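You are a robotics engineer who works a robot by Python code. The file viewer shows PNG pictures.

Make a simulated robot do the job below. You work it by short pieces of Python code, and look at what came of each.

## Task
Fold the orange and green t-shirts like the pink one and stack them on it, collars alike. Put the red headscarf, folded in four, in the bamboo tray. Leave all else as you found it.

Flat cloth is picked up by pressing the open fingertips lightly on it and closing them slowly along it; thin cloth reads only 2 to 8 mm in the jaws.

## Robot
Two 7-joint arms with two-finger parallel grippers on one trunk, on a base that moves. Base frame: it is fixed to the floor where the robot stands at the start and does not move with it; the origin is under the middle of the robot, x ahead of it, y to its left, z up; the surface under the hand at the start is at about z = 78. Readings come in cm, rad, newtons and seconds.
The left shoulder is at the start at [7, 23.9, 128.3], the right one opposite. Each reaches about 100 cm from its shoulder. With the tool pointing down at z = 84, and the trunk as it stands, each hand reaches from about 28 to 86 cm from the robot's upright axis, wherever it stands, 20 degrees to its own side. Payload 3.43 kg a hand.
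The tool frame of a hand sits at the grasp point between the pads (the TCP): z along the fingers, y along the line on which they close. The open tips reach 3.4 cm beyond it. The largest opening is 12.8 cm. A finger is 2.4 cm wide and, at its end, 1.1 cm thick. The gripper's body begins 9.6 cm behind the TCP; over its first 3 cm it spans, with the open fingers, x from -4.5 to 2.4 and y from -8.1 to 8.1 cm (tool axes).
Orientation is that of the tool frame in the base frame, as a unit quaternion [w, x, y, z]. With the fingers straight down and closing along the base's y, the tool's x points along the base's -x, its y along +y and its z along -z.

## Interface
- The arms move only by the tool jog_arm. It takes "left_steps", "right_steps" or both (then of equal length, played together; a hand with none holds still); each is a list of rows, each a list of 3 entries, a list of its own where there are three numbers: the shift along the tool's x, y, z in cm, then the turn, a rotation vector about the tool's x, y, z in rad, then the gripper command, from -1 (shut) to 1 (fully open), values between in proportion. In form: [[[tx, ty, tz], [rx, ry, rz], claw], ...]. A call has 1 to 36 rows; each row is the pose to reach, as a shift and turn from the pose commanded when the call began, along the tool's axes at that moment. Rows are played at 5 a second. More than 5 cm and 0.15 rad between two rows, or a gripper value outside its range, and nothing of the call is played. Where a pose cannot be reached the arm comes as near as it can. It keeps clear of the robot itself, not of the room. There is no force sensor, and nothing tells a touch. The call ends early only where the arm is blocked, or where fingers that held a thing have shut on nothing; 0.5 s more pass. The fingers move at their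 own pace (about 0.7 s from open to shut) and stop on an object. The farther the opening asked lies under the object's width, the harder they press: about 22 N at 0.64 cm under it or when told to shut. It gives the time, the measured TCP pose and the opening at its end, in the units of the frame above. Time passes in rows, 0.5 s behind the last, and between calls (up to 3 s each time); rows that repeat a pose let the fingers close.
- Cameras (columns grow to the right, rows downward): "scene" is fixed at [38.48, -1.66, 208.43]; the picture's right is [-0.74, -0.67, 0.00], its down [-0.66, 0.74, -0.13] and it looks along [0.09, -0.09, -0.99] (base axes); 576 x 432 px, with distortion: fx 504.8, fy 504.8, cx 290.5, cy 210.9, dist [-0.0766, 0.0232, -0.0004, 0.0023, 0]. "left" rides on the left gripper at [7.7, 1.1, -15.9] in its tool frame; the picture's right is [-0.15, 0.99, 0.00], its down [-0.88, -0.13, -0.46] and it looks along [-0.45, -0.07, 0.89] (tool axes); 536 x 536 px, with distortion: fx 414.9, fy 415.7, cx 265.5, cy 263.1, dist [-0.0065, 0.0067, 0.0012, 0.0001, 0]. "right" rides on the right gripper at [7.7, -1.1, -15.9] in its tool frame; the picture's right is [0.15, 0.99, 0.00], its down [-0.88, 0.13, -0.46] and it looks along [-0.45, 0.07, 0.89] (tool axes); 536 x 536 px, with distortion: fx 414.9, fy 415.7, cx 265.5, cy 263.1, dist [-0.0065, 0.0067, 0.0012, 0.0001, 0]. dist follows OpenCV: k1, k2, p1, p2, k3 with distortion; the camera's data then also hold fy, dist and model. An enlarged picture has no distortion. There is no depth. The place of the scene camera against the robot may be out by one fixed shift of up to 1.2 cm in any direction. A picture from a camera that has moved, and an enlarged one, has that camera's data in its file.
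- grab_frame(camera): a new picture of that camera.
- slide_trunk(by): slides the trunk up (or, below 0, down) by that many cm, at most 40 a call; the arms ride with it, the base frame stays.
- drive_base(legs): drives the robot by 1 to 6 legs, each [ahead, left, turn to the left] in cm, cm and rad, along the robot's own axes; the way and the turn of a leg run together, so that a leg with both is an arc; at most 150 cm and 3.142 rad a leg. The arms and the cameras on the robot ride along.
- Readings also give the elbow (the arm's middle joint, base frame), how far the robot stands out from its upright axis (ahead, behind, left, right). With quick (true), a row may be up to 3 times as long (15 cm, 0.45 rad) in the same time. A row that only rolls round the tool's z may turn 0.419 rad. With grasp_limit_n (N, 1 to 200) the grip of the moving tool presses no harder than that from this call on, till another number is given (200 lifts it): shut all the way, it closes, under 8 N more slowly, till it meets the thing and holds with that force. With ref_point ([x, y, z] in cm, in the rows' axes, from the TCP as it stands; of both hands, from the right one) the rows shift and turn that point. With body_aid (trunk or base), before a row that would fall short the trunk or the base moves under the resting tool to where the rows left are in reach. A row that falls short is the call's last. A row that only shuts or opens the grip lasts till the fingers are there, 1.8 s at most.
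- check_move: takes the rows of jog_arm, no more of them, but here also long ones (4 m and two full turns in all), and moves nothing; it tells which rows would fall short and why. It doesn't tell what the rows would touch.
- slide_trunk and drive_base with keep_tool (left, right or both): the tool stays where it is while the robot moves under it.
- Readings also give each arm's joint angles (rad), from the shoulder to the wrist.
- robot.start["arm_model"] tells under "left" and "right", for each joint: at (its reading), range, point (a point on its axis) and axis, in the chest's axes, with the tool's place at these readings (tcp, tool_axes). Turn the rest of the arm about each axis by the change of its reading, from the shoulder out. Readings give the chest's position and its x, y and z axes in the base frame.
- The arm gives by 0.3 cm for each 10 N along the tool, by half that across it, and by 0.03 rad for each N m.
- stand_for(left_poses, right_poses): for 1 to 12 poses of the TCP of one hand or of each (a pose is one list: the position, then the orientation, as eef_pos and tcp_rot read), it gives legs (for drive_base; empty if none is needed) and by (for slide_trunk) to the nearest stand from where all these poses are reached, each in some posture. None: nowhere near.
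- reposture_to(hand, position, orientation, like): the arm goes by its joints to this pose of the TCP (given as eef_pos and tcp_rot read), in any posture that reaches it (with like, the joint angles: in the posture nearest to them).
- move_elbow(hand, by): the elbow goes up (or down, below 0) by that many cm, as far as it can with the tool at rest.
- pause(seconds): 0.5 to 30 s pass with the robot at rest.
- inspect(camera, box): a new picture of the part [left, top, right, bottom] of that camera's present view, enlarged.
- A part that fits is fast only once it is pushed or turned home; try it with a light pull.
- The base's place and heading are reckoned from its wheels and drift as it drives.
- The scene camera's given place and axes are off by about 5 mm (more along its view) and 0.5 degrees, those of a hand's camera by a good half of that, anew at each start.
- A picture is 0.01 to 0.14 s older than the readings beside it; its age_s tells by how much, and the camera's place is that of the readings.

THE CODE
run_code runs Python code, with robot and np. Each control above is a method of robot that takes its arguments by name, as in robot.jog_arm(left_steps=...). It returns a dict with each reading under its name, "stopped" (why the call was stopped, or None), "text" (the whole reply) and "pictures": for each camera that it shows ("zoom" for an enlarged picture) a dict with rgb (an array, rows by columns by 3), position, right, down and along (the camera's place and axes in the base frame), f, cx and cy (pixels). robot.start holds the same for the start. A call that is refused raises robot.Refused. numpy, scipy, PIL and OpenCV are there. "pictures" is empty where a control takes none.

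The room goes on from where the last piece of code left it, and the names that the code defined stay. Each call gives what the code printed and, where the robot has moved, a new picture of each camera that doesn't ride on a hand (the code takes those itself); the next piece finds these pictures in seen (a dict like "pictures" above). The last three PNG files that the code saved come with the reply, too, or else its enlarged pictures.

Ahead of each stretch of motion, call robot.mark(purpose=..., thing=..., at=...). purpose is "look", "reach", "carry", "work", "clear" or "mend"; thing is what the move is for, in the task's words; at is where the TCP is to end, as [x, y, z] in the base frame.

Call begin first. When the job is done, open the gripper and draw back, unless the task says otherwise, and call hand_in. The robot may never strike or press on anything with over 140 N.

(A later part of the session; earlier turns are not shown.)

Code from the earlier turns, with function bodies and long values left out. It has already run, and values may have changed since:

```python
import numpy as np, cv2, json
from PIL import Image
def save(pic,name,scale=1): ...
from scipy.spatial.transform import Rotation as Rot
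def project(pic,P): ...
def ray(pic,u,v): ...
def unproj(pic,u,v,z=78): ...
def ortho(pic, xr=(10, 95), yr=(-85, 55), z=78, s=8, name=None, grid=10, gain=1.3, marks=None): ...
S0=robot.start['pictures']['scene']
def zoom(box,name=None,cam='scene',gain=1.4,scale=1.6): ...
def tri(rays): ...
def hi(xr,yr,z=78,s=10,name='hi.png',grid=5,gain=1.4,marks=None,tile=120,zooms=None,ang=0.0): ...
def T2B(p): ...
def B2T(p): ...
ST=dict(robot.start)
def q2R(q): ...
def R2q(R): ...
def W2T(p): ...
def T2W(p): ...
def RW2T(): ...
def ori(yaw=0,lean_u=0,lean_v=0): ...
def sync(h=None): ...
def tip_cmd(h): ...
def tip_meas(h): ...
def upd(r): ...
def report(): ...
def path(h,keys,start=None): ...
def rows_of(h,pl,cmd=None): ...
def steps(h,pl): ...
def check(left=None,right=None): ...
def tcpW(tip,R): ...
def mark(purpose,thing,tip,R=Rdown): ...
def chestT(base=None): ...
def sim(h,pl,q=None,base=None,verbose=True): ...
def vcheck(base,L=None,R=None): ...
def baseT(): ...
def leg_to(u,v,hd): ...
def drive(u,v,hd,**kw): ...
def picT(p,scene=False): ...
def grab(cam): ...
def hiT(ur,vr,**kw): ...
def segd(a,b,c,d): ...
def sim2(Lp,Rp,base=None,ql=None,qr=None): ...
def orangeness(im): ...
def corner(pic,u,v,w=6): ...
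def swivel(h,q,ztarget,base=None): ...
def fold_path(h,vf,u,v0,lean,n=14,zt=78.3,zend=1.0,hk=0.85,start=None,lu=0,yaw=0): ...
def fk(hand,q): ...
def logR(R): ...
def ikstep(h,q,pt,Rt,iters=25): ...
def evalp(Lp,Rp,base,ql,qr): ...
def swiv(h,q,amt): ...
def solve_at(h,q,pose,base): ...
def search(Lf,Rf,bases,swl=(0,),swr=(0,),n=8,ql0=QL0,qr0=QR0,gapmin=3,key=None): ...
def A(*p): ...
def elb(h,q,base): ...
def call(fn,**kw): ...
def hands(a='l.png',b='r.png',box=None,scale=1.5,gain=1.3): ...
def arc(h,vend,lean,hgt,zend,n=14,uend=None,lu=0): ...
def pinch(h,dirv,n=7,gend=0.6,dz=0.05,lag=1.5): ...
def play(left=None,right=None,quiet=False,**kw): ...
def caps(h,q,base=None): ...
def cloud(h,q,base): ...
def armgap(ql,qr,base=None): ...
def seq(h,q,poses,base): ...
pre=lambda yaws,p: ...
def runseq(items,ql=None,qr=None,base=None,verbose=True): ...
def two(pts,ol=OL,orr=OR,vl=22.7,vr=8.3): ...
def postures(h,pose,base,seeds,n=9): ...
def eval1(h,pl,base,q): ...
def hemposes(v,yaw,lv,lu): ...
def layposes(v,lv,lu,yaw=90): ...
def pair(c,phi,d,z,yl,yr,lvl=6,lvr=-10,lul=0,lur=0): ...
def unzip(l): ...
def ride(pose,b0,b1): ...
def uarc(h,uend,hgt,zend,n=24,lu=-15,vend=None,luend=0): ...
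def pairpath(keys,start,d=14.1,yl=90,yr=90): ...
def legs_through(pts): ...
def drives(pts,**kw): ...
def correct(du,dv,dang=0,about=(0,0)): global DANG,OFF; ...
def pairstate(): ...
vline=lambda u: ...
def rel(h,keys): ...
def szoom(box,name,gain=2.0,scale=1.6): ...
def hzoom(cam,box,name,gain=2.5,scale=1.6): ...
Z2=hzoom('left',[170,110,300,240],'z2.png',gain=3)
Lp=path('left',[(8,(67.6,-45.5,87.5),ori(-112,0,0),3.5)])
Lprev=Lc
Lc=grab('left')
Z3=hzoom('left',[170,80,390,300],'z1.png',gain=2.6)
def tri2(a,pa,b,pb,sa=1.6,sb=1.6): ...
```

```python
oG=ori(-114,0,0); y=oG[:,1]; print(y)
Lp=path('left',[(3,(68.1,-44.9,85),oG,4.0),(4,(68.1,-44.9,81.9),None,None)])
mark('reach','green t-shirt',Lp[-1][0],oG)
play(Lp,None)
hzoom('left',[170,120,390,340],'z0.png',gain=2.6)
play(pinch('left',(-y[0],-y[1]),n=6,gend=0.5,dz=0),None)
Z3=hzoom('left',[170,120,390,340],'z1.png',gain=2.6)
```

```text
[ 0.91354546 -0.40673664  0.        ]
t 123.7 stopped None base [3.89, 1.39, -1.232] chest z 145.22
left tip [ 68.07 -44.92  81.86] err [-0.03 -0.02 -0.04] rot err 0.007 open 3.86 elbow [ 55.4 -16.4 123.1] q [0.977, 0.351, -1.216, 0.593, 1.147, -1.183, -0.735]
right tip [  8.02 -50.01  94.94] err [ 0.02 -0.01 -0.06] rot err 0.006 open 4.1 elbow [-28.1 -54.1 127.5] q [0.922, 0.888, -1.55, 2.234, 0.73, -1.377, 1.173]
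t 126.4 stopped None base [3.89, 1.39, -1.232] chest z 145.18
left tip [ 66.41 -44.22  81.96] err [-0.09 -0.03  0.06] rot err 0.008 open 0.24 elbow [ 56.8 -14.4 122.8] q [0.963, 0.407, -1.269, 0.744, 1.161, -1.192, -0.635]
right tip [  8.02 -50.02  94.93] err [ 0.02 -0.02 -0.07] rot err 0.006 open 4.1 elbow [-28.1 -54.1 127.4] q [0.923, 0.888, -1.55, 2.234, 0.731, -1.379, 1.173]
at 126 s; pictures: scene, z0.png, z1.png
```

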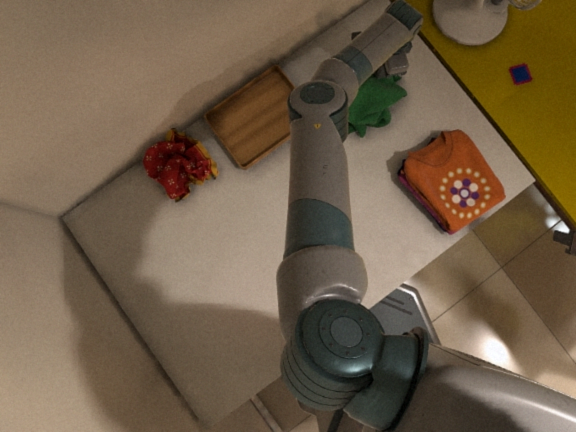

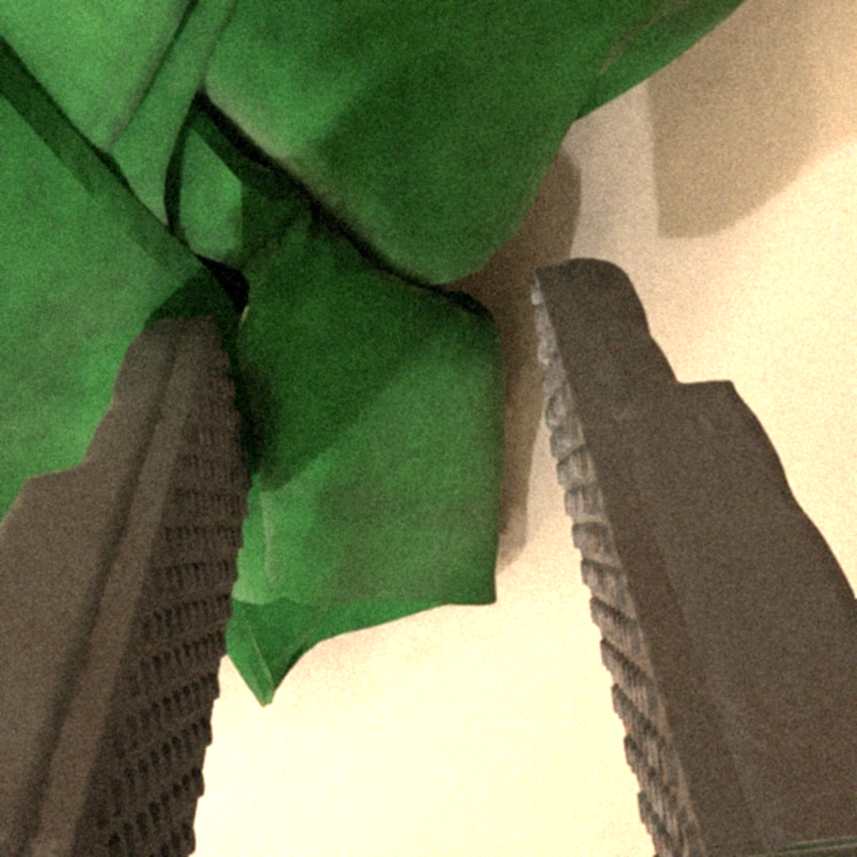

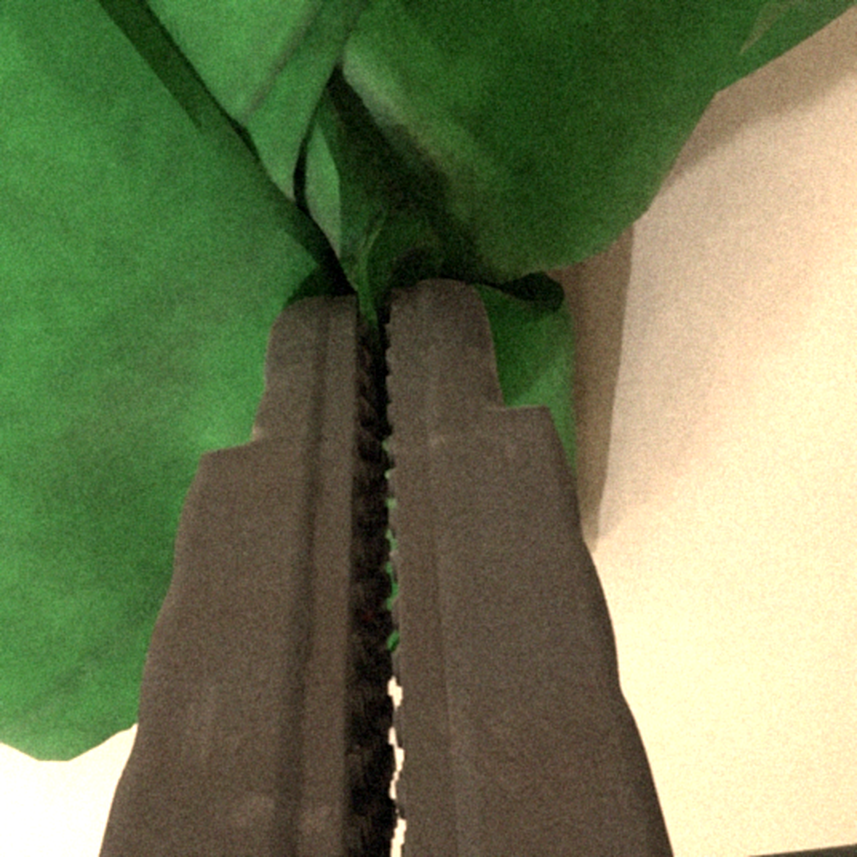

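```python
def lean(yaw,amt,d): d=np.array(d,float)/np.linalg.norm(d); return ori(yaw,amt*d[0],amt*d[1])
dS=(-0.55,0.84)
Lp=path('left',[(5,(65.5,-43.5,90),lean(-110,5,dS),0),(5,(64,-43,103),lean(-100,20,dS),0),(7,(62,-44,122),lean(-85,48,dS),0),(7,(61,-44,140),lean(-70,72,dS),0)])
E,err,q4,qs=eval1('left',Lp,None,ST['left_joint angles']);print(E[::4].round(0),err,qs[-1].round(2),steps('left',Lp));check(Lp,None)
mark('work','green t-shirt',Lp[-1][0],Lp[-1][1])
if err<0.02:
    play(Lp[:10],None)
    if ST['left_opening']>0.12 and not ST['stopped']: play(Lp[10:],None)
Lc,Rc=hands()
```

```text
[[ 58. -13. 123.]
 [ 62.  -9. 125.]
 [ 65.  -3. 128.]
 [ 67.   0. 131.]
 [ 68.   1. 132.]
 [ 65.  -2. 127.]] 0.12153626308086878 [ 0.83  0.45 -0.32  2.25  0.24 -1.74  0.3 ] (2.79, 0.079)
every row is in reach {'left': (2.79, 0.079)}
at 126 s; pictures: scene, hands.png
```

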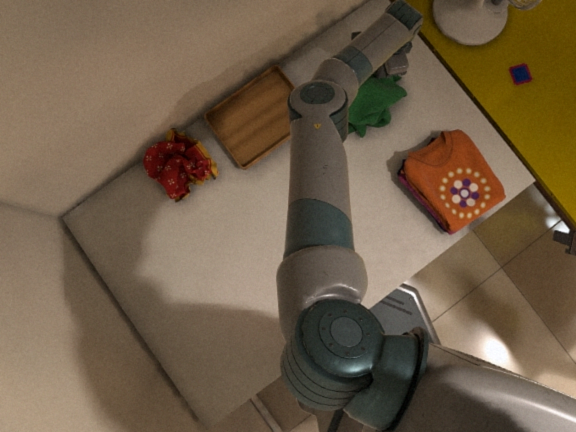

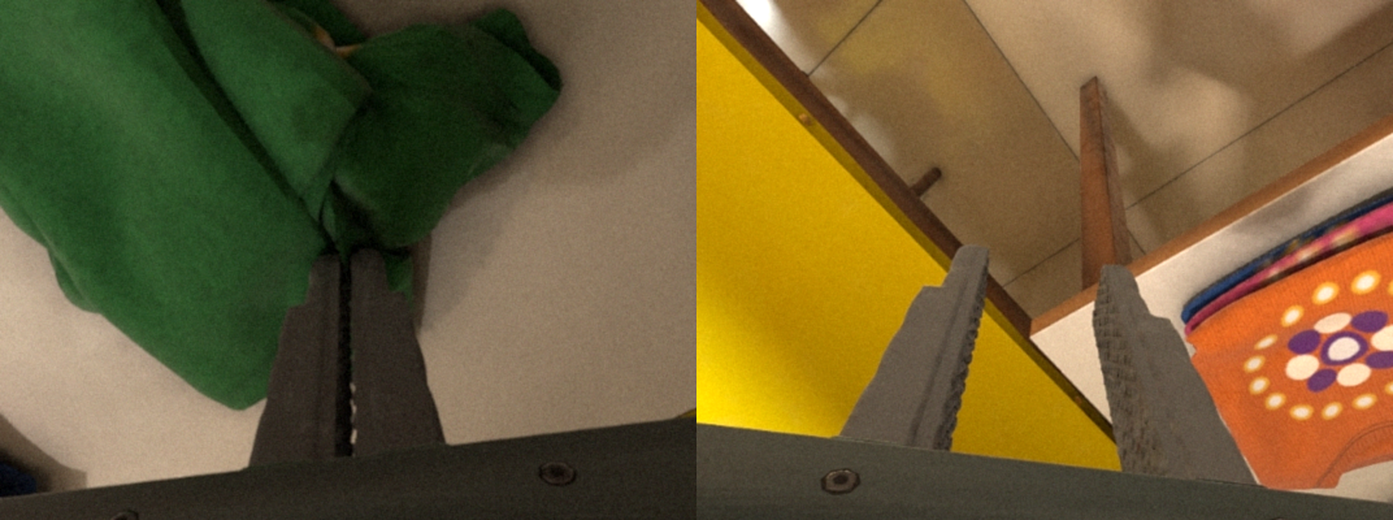

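```python
Lp=path('left',[(5,(65.5,-43.5,90),lean(-110,5,dS),0),(5,(64,-43,103),lean(-100,20,dS),0),(7,(64,-45,122),lean(-85,42,dS),0),(7,(64,-46,139),lean(-70,62,dS),0)])
play(Lp[:10],None)
Lc,Rc=hands();zoom([300,20,470,150],'z1.png',gain=2)
```

```text
t 129.1 stopped None base [3.89, 1.39, -1.232] chest z 145.28
left tip [ 63.93 -42.96 103.05] err [-0.07  0.04  0.05] rot err 0.003 open 0.24 elbow [ 65.9  -1.9 129. ] q [1.002, 0.791, -1.18, 1.728, 0.906, -1.381, 0.157]
right tip [  8.07 -50.03  94.92] err [ 0.07 -0.03 -0.08] rot err 0.004 open 4.1 elbow [-28.  -54.1 127.5] q [0.922, 0.888, -1.55, 2.231, 0.73, -1.375, 1.171]
at 130 s; pictures: scene, hands.png, z1.png
```

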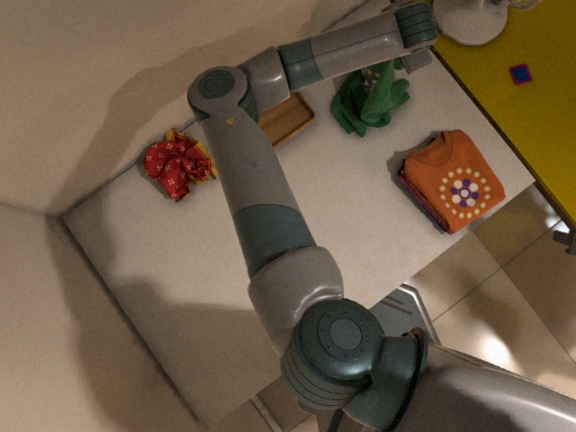

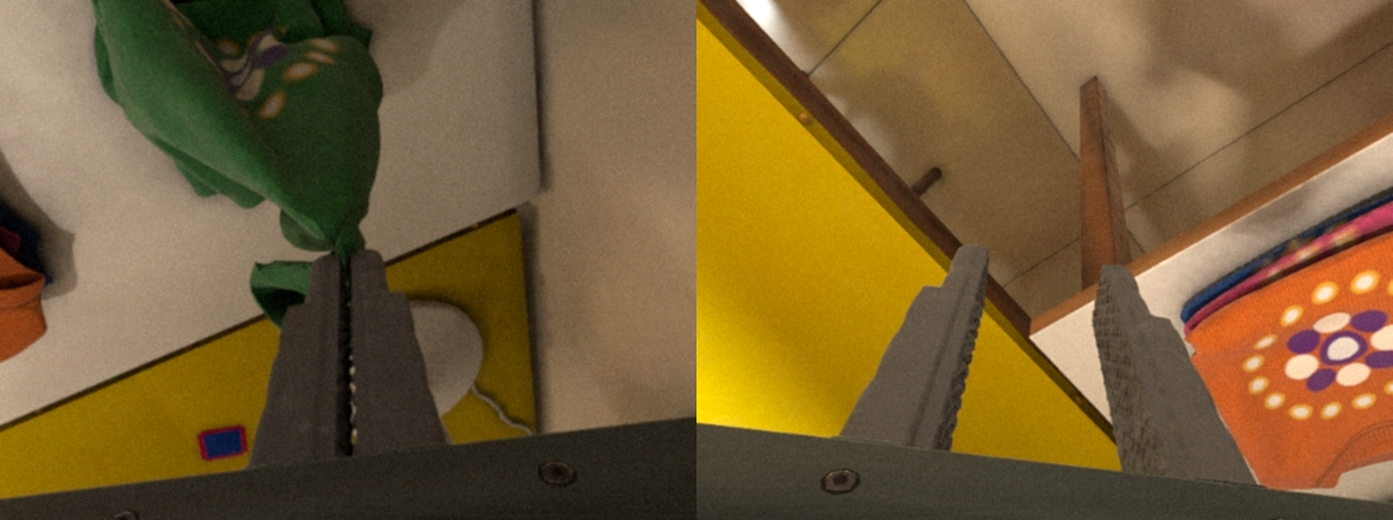

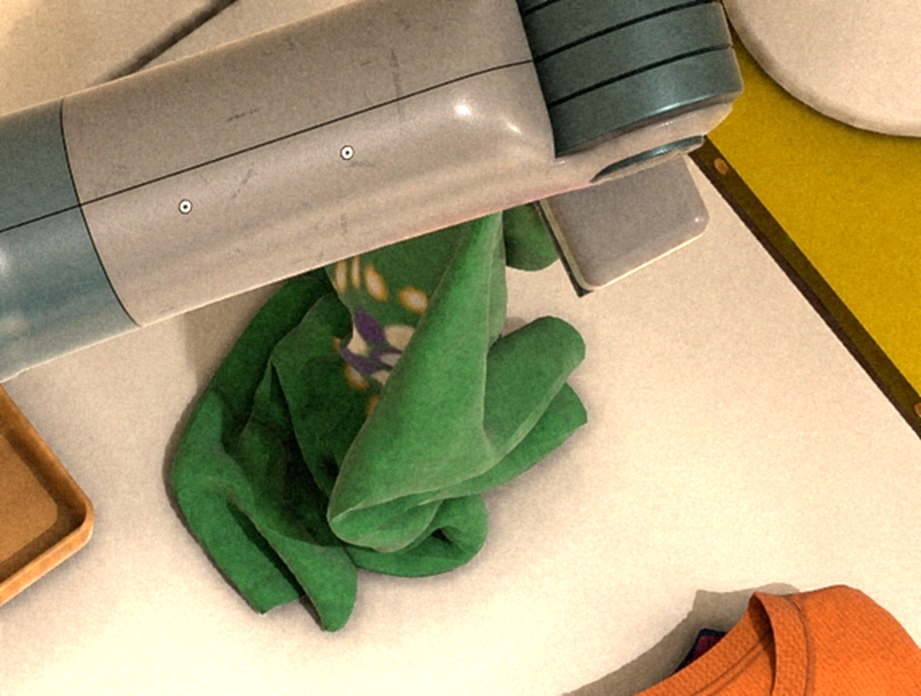

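```python
play(Lp[10:],None)
Lc,Rc=hands();zoom([300,0,500,150],'z1.png',gain=2)
```

```text
t 134.5 stopped None base [3.89, 1.39, -1.232] chest z 145.13
left tip [ 63.98 -45.94 139.05] err [-0.02  0.06  0.05] rot err 0.005 open 0.24 elbow [ 68.6  -1.1 136.9] q [1.222, 0.866, -0.892, 2.213, 0.609, -1.58, 0.82]
right tip [  8.04 -50.01  94.94] err [ 0.04 -0.01 -0.06] rot err 0.004 open 4.1 elbow [-28.1 -54.2 127.4] q [0.923, 0.888, -1.55, 2.234, 0.733, -1.379, 1.173]
at 136 s; pictures: scene, hands.png, z1.png
```

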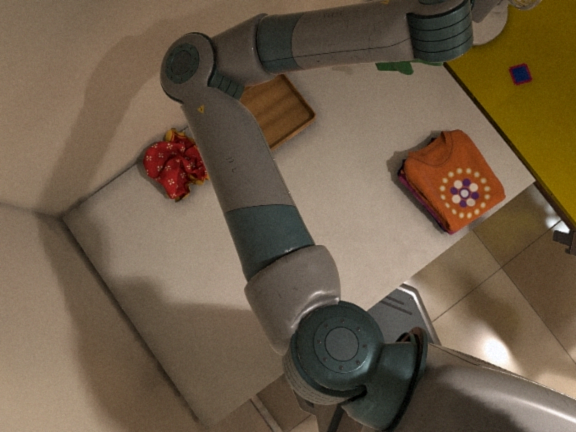

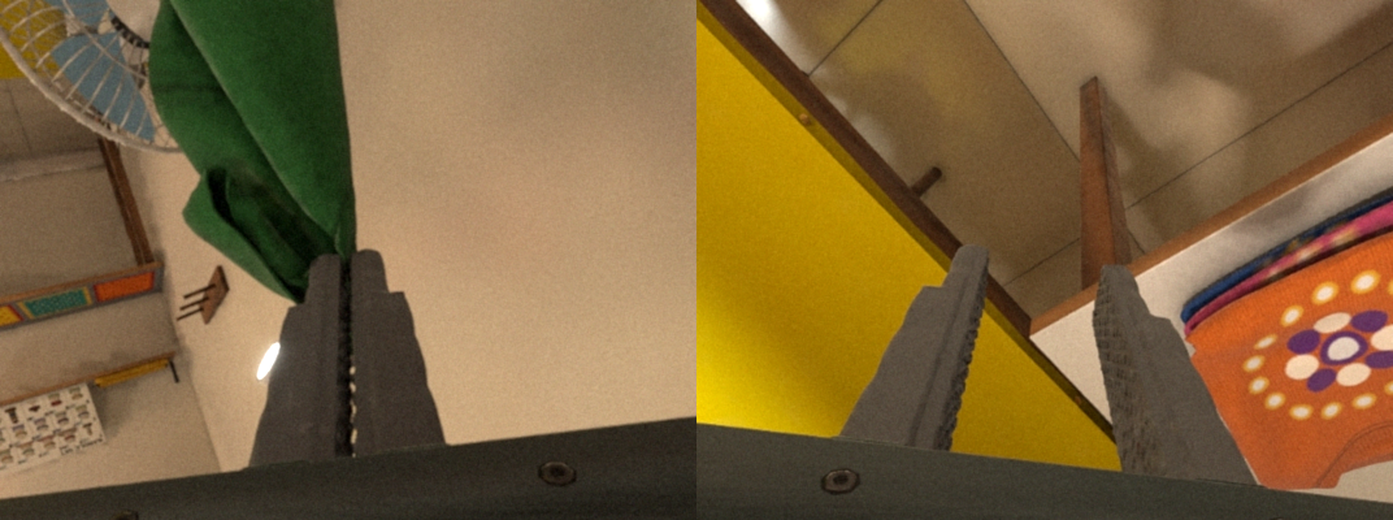

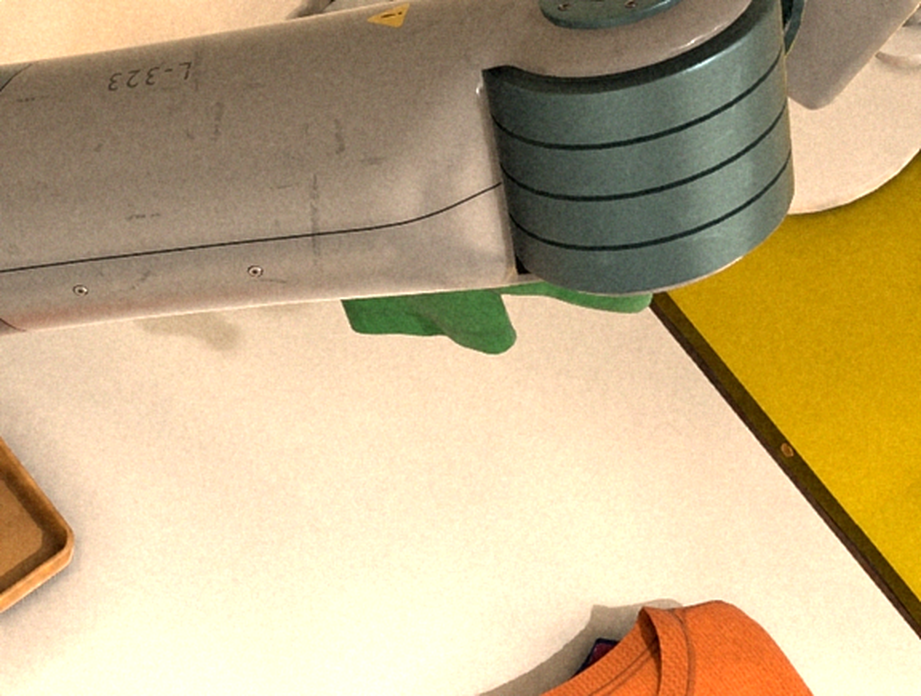

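```python
S0T=picT(S0,True)
for z in (80,85,90,95,100): print(z,unproj(S0T,377,68,z).round(1))
mark('carry','green t-shirt',(58,-2,139))
drives([(-14,-4,-42),(-17,-12,-14)])
Lc,Rc=hands();zoom([200,60,400,210],'z1.png',gain=2)
```

```text
80 [ 68.6 -45.3  80. ]
85 [ 67.4 -43.3  85. ]
90 [ 66.2 -41.3  90. ]
95 [ 65.  -39.3  95. ]
100 [ 63.8 -37.3 100. ]
t 139.0 stopped None base [-17.99, -6.98, -0.451] chest z 145.12
left tip [ 59.21  -2.42 138.95] err [0. 0. 0.] rot err 0.0 open 0.24 elbow [ 31.   32.6 136.8] q [1.22, 0.86, -0.894, 2.215, 0.599, -1.585, 0.826]
right tip [ 22.32 -44.55  94.92] err [0. 0. 0.] rot err 0.0 open 4.1 elbow [ -0.5 -72.9 127.4] q [0.923, 0.888, -1.55, 2.234, 0.733, -1.379, 1.173]
baseT [-16.6 -11.8 -14.1]
at 140 s; pictures: scene, hands.png, z1.png
```

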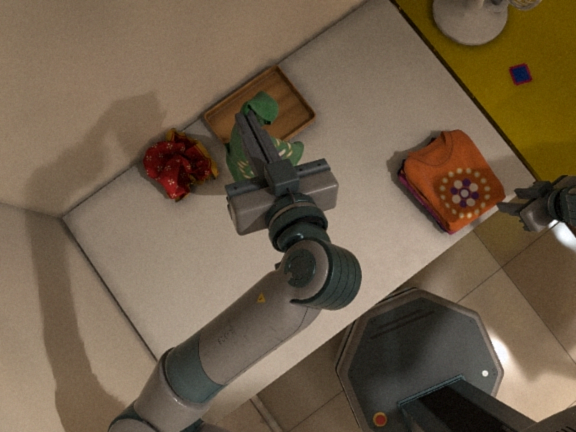

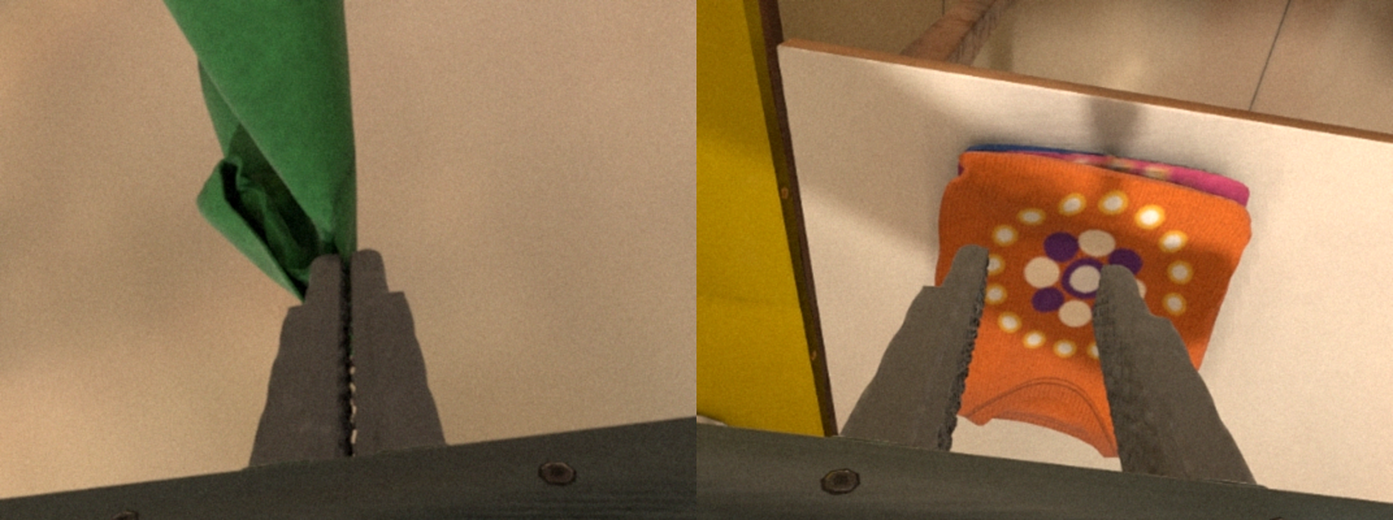

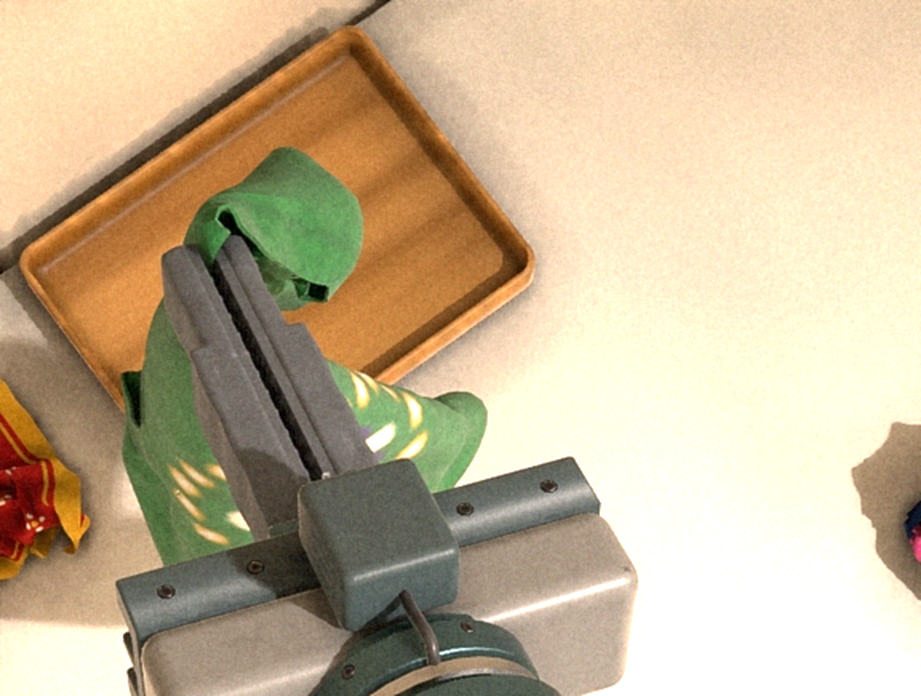

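```python
def aim(az,lean_,roll=0):
    """tool pointing at azimuth az, leaned lean_ deg from straight down; camera underneath for roll 0"""
    d=-A(np.cos(np.radians(az)),np.sin(np.radians(az)))
    return ori(az,lean_*d[0],lean_*d[1])@Rot.from_euler('z',roll,degrees=True).as_matrix()
Rp=path('right',[(7,(27,-36,101),aim(20,45),6),(8,(35,-25,106),aim(42,86),6)])
m,_,_=runseq([('move',[tip_cmd('left')+(0,)],Rp)]);check(None,Rp)
mark('reach','green t-shirt',Rp[-1][0],Rp[-1][1])
if m['err']<0.02 and m['gap']>3:
    play(None,Rp)
    Rc=grab('right')
    Image.fromarray(np.clip(Rc['rgb'][::-1,::-1]*1.5,0,255).astype(np.uint8)).resize((1072,1072),Image.LANCZOS).save('r.png')
```

```text
move {'ev': 32.4, 'err': 0.114, 'gap': 34.9, 'q4': 1.95} L [ 31.1  32.4 136.7] [ 1.22  0.85 -0.9   2.19  0.59 -1.58  0.82] R [-10.9 -64.3 112.8] [ 0.3   0.7  -1.    1.95 -0.82 -0.01  1.45]
every row is in reach {'right': (1.81, 0.101)}
at 143 s; pictures: scene
```

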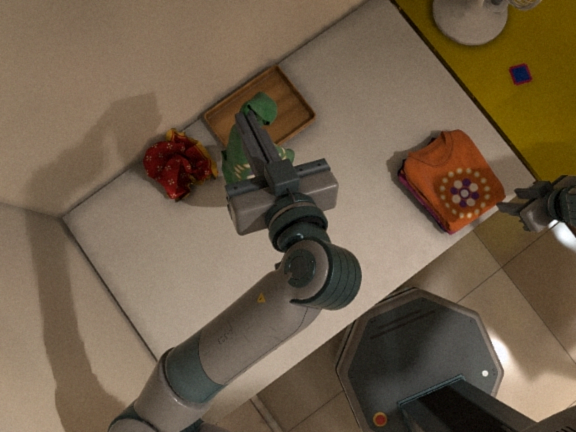

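```python
Rp=path('right',[(6,(29,-36,107),aim(15,38),6),(8,(38,-22,119),aim(42,70),6)])
E,err,q4,qs=eval1('right',Rp,None,ST['right_joint angles']);print(E[::3].round(0),err,np.array(qs)[::3].round(2),steps('right',Rp))
def upr(p,name,gain=1.5,s=2):
    im=np.clip(p['rgb'][::-1,::-1]*gain,0,255).astype(np.uint8); Image.fromarray(im).resize((int(im.shape[1]*s),int(im.shape[0]*s)),Image.LANCZOS).save(name)
mark('reach','green t-shirt',Rp[-1][0],Rp[-1][1])
if err<0.05 and max(q[5] for q in qs)<-0.3:
    play(None,Rp)
    Rc=grab('right');upr(Rc,'r.png')
```

```text
[[ -0. -73. 128.]
 [  5. -73. 134.]
 [  7. -72. 138.]
 [  6. -72. 135.]
 [  6. -71. 131.]] 0.17312662456477576 [[ 0.94  0.89 -1.54  2.27  0.7  -1.36  1.16]
 [ 1.21  0.84 -1.78  2.27  0.63 -1.15  1.22]
 [ 1.36  0.81 -1.92  2.27  0.46 -0.93  1.28]
 [ 1.25  0.83 -1.75  2.27  0.32 -0.76  1.17]
 [ 1.1   0.79 -1.56  2.27  0.21 -0.65  1.05]] (2.62, 0.091)
at 143 s; pictures: none, as the robot has not moved
```

```python
Rp=path('right',[(6,(36,-40,105),aim(20,30),6),(8,(46,-29,118),aim(62,68),6)])
E,err,q4,qs=eval1('right',Rp,None,ST['right_joint angles']);print(E[::3].round(0),err,np.array(qs)[::3].round(2),steps('right',Rp))
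mark('reach','green t-shirt',Rp[-1][0],Rp[-1][1])
if err<0.05 and max(q[5] for q in qs)<-0.3:
    play(None,Rp)
    Rc=grab('right');upr(Rc,'r.png')
```

```text
[[  1. -73. 128.]
 [  3. -72. 130.]
 [  4. -73. 132.]
 [  4. -73. 134.]
 [  6. -72. 133.]] 0.0028965226693124565 [[ 0.96  0.88 -1.54  2.21  0.75 -1.34  1.1 ]
 [ 1.05  0.85 -1.5   2.17  0.78 -1.22  0.91]
 [ 1.11  0.86 -1.47  2.11  0.84 -1.01  0.69]
 [ 1.16  0.87 -1.48  1.99  1.1  -0.63  0.27]
 [ 1.16  0.81 -1.45  1.81  1.81 -0.43 -0.6 ]] (3.04, 0.122)
t 146.8 stopped None base [-17.99, -6.98, -0.451] chest z 145.11
left tip [ 59.17  -2.37 138.98] err [-0.04  0.05  0.03] rot err 0.0 open 0.24 elbow [ 31.   32.7 136.8] q [1.222, 0.86, -0.894, 2.218, 0.6, -1.588, 0.827]
right tip [ 45.99 -28.97 118.04] err [-0.01  0.03  0.04] rot err 0.003 open 6.02 elbow [  6.2 -70.6 130.2] q [1.077, 0.764, -1.304, 1.759, 1.969, -0.515, -0.841]
at 147 s; pictures: scene, r.png
```

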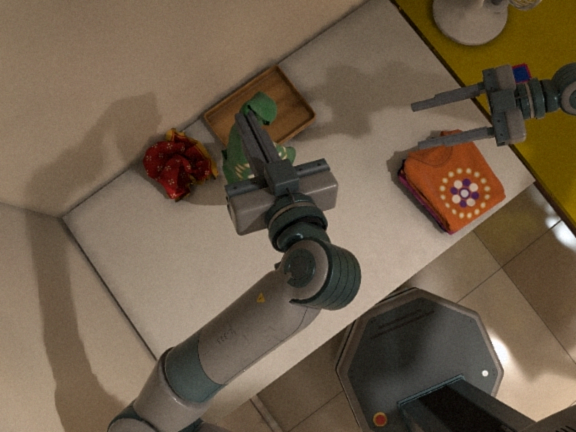

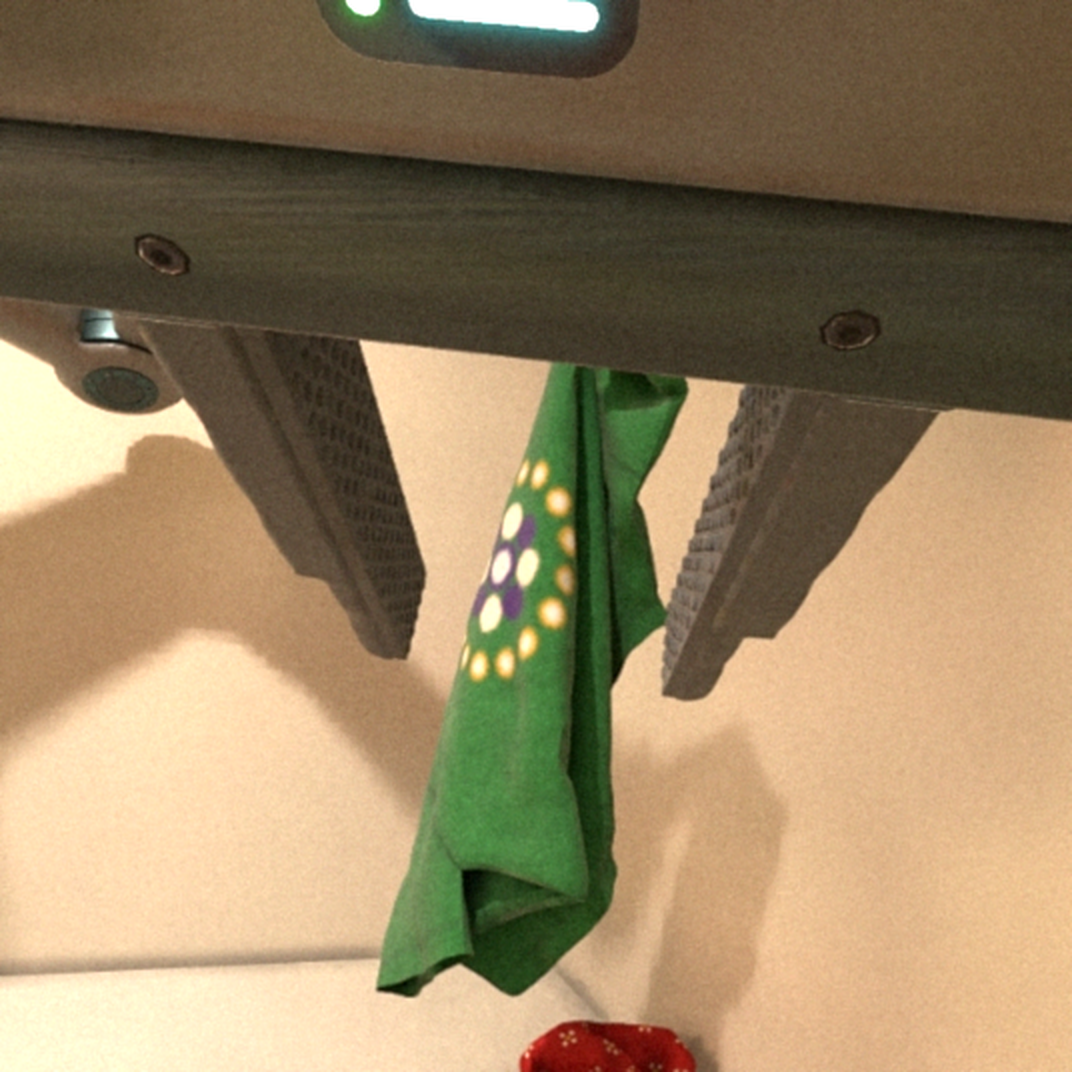

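```python
def onplane(pic,u,v,P0,n=None):
    d=ray(pic,u,v); P0=A(*P0)
    if n is None: n=P0-pic['position']; n[2]=0
    return pic['position']+d*((P0-pic['position'])@n)/(d@n)
for nm,(x,y) in dict(top=(580,370),printc=(502,567),flapcorner=(668,622),flaptop=(688,385),notch=(465,870),sleeve1=(378,990),sleeve2=(472,955),low=(515,995),r=(585,900)).items():
    print(nm,onplane(Rc,535.5-x/2,535.5-y/2,(59.2,-2.4,0)).round(1))
def uzoom(cam,box,name,gain=1.8,scale=1.6):
    z=robot.inspect(camera=cam,box=[float(b) for b in box])['pictures']['zoom']; upr(z,name,gain,scale); return picT(z)
uzoom('right',[170,180,350,360],'z1.png');uzoom('right',[200,20,370,190],'z2.png')
uzoom('left',[120,0,340,260],'z3.png')
```

```text
top [ 58.8  -2.2 133.6]
printc [ 56.   -0.9 120.8]
flapcorner [ 65.4  -5.4 118.8]
flaptop [ 64.9  -5.1 133.5]
notch [ 56.3  -1.  102.7]
sleeve1 [52.6  0.8 95.2]
sleeve2 [57.3 -1.5 97.9]
low [59.9 -2.7 96. ]
r [ 62.9  -4.2 102. ]
at 147 s; pictures: z1.png, z2.png, z3.png
```

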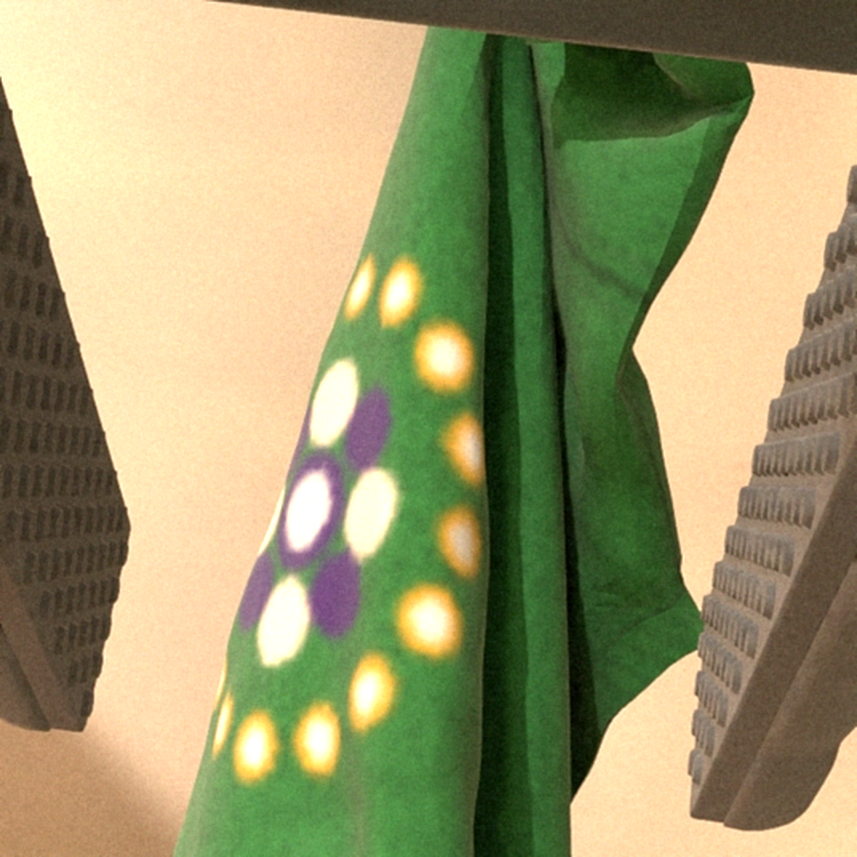

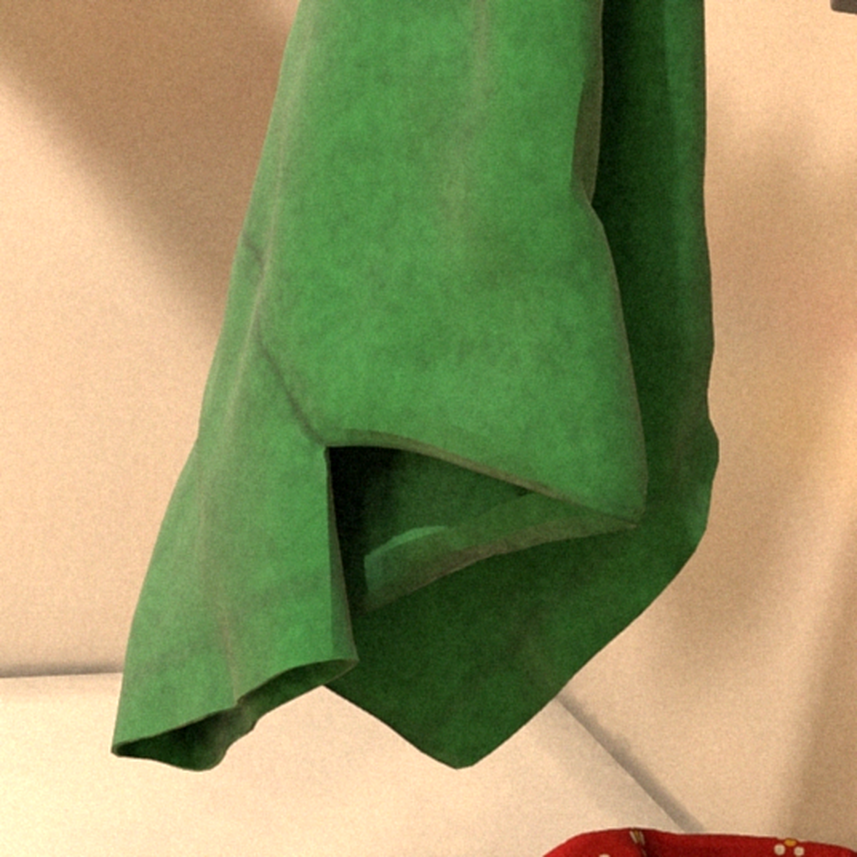

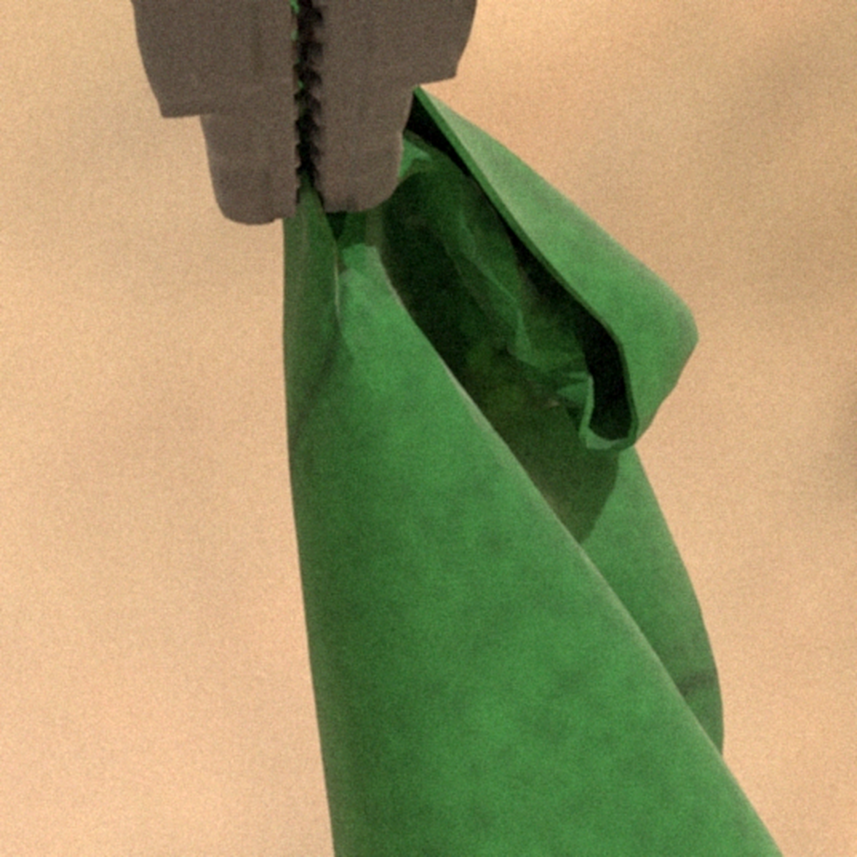

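```python
uzoom('right',[200,110,290,200],'z1.png',gain=2.6);uzoom('right',[185,160,275,250],'z2.png',gain=2.6);uzoom('right',[210,30,300,120],'z3.png',gain=2.6)
```

```text
at 147 s; pictures: z1.png, z2.png, z3.png
```

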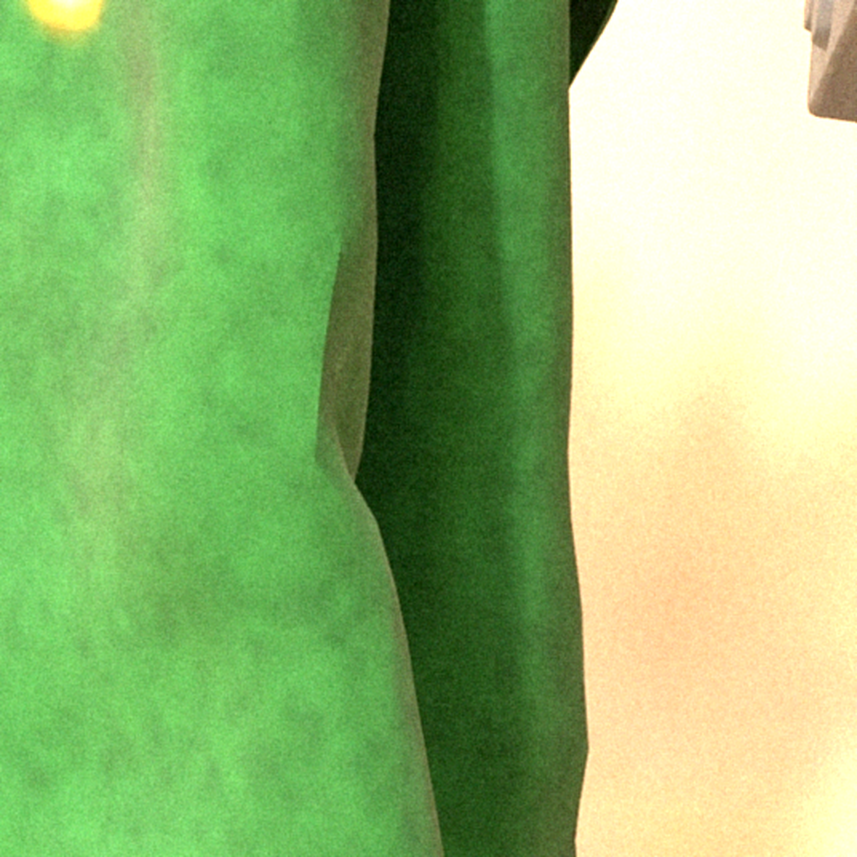

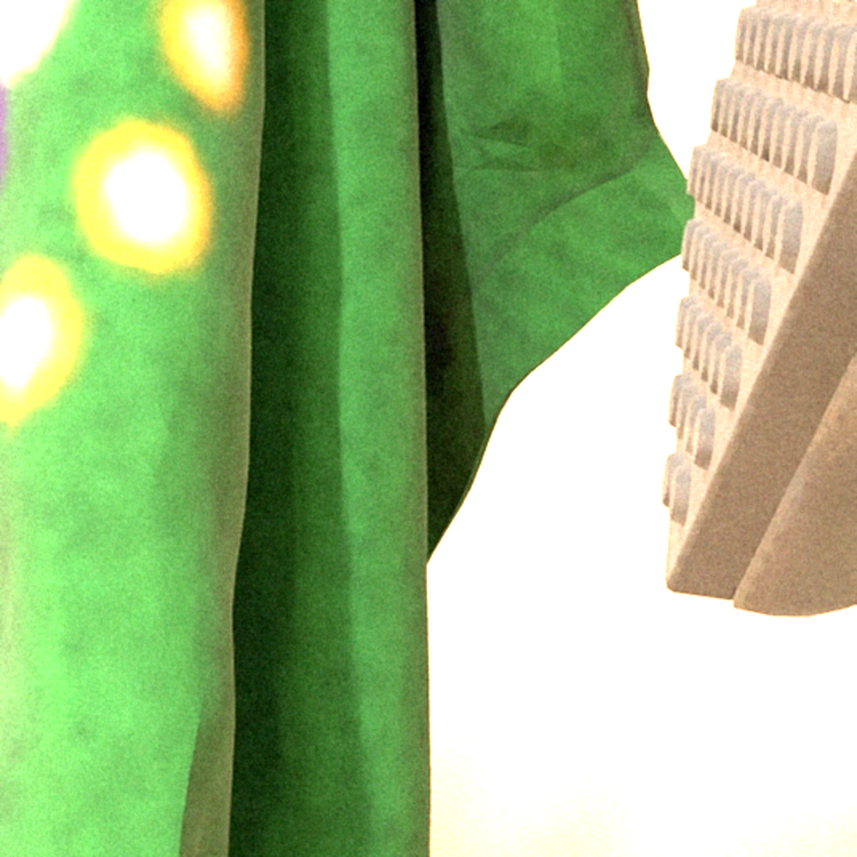

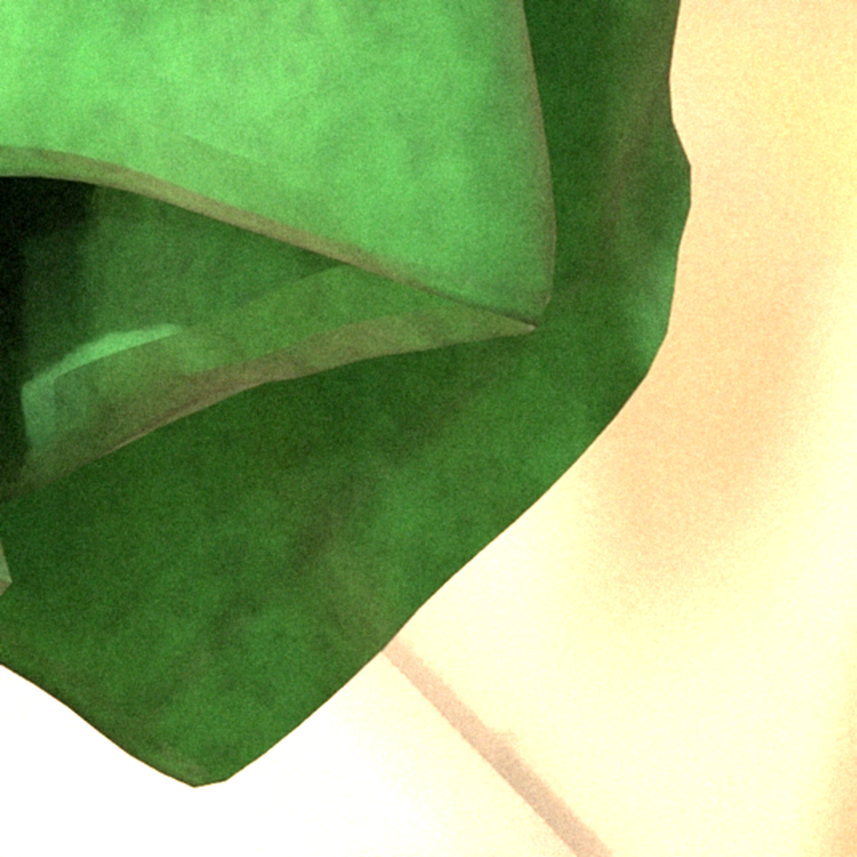

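```python
ZS=szoom([225,80,295,133],'z1.png',gain=1.8);ZL=uzoom('left',[135,90,285,240],'z2.png',gain=2.4);ZR=uzoom('right',[170,280,270,380],'z3.png',gain=2.6)
```

```text
at 147 s; pictures: z1.png, z2.png, z3.png
```

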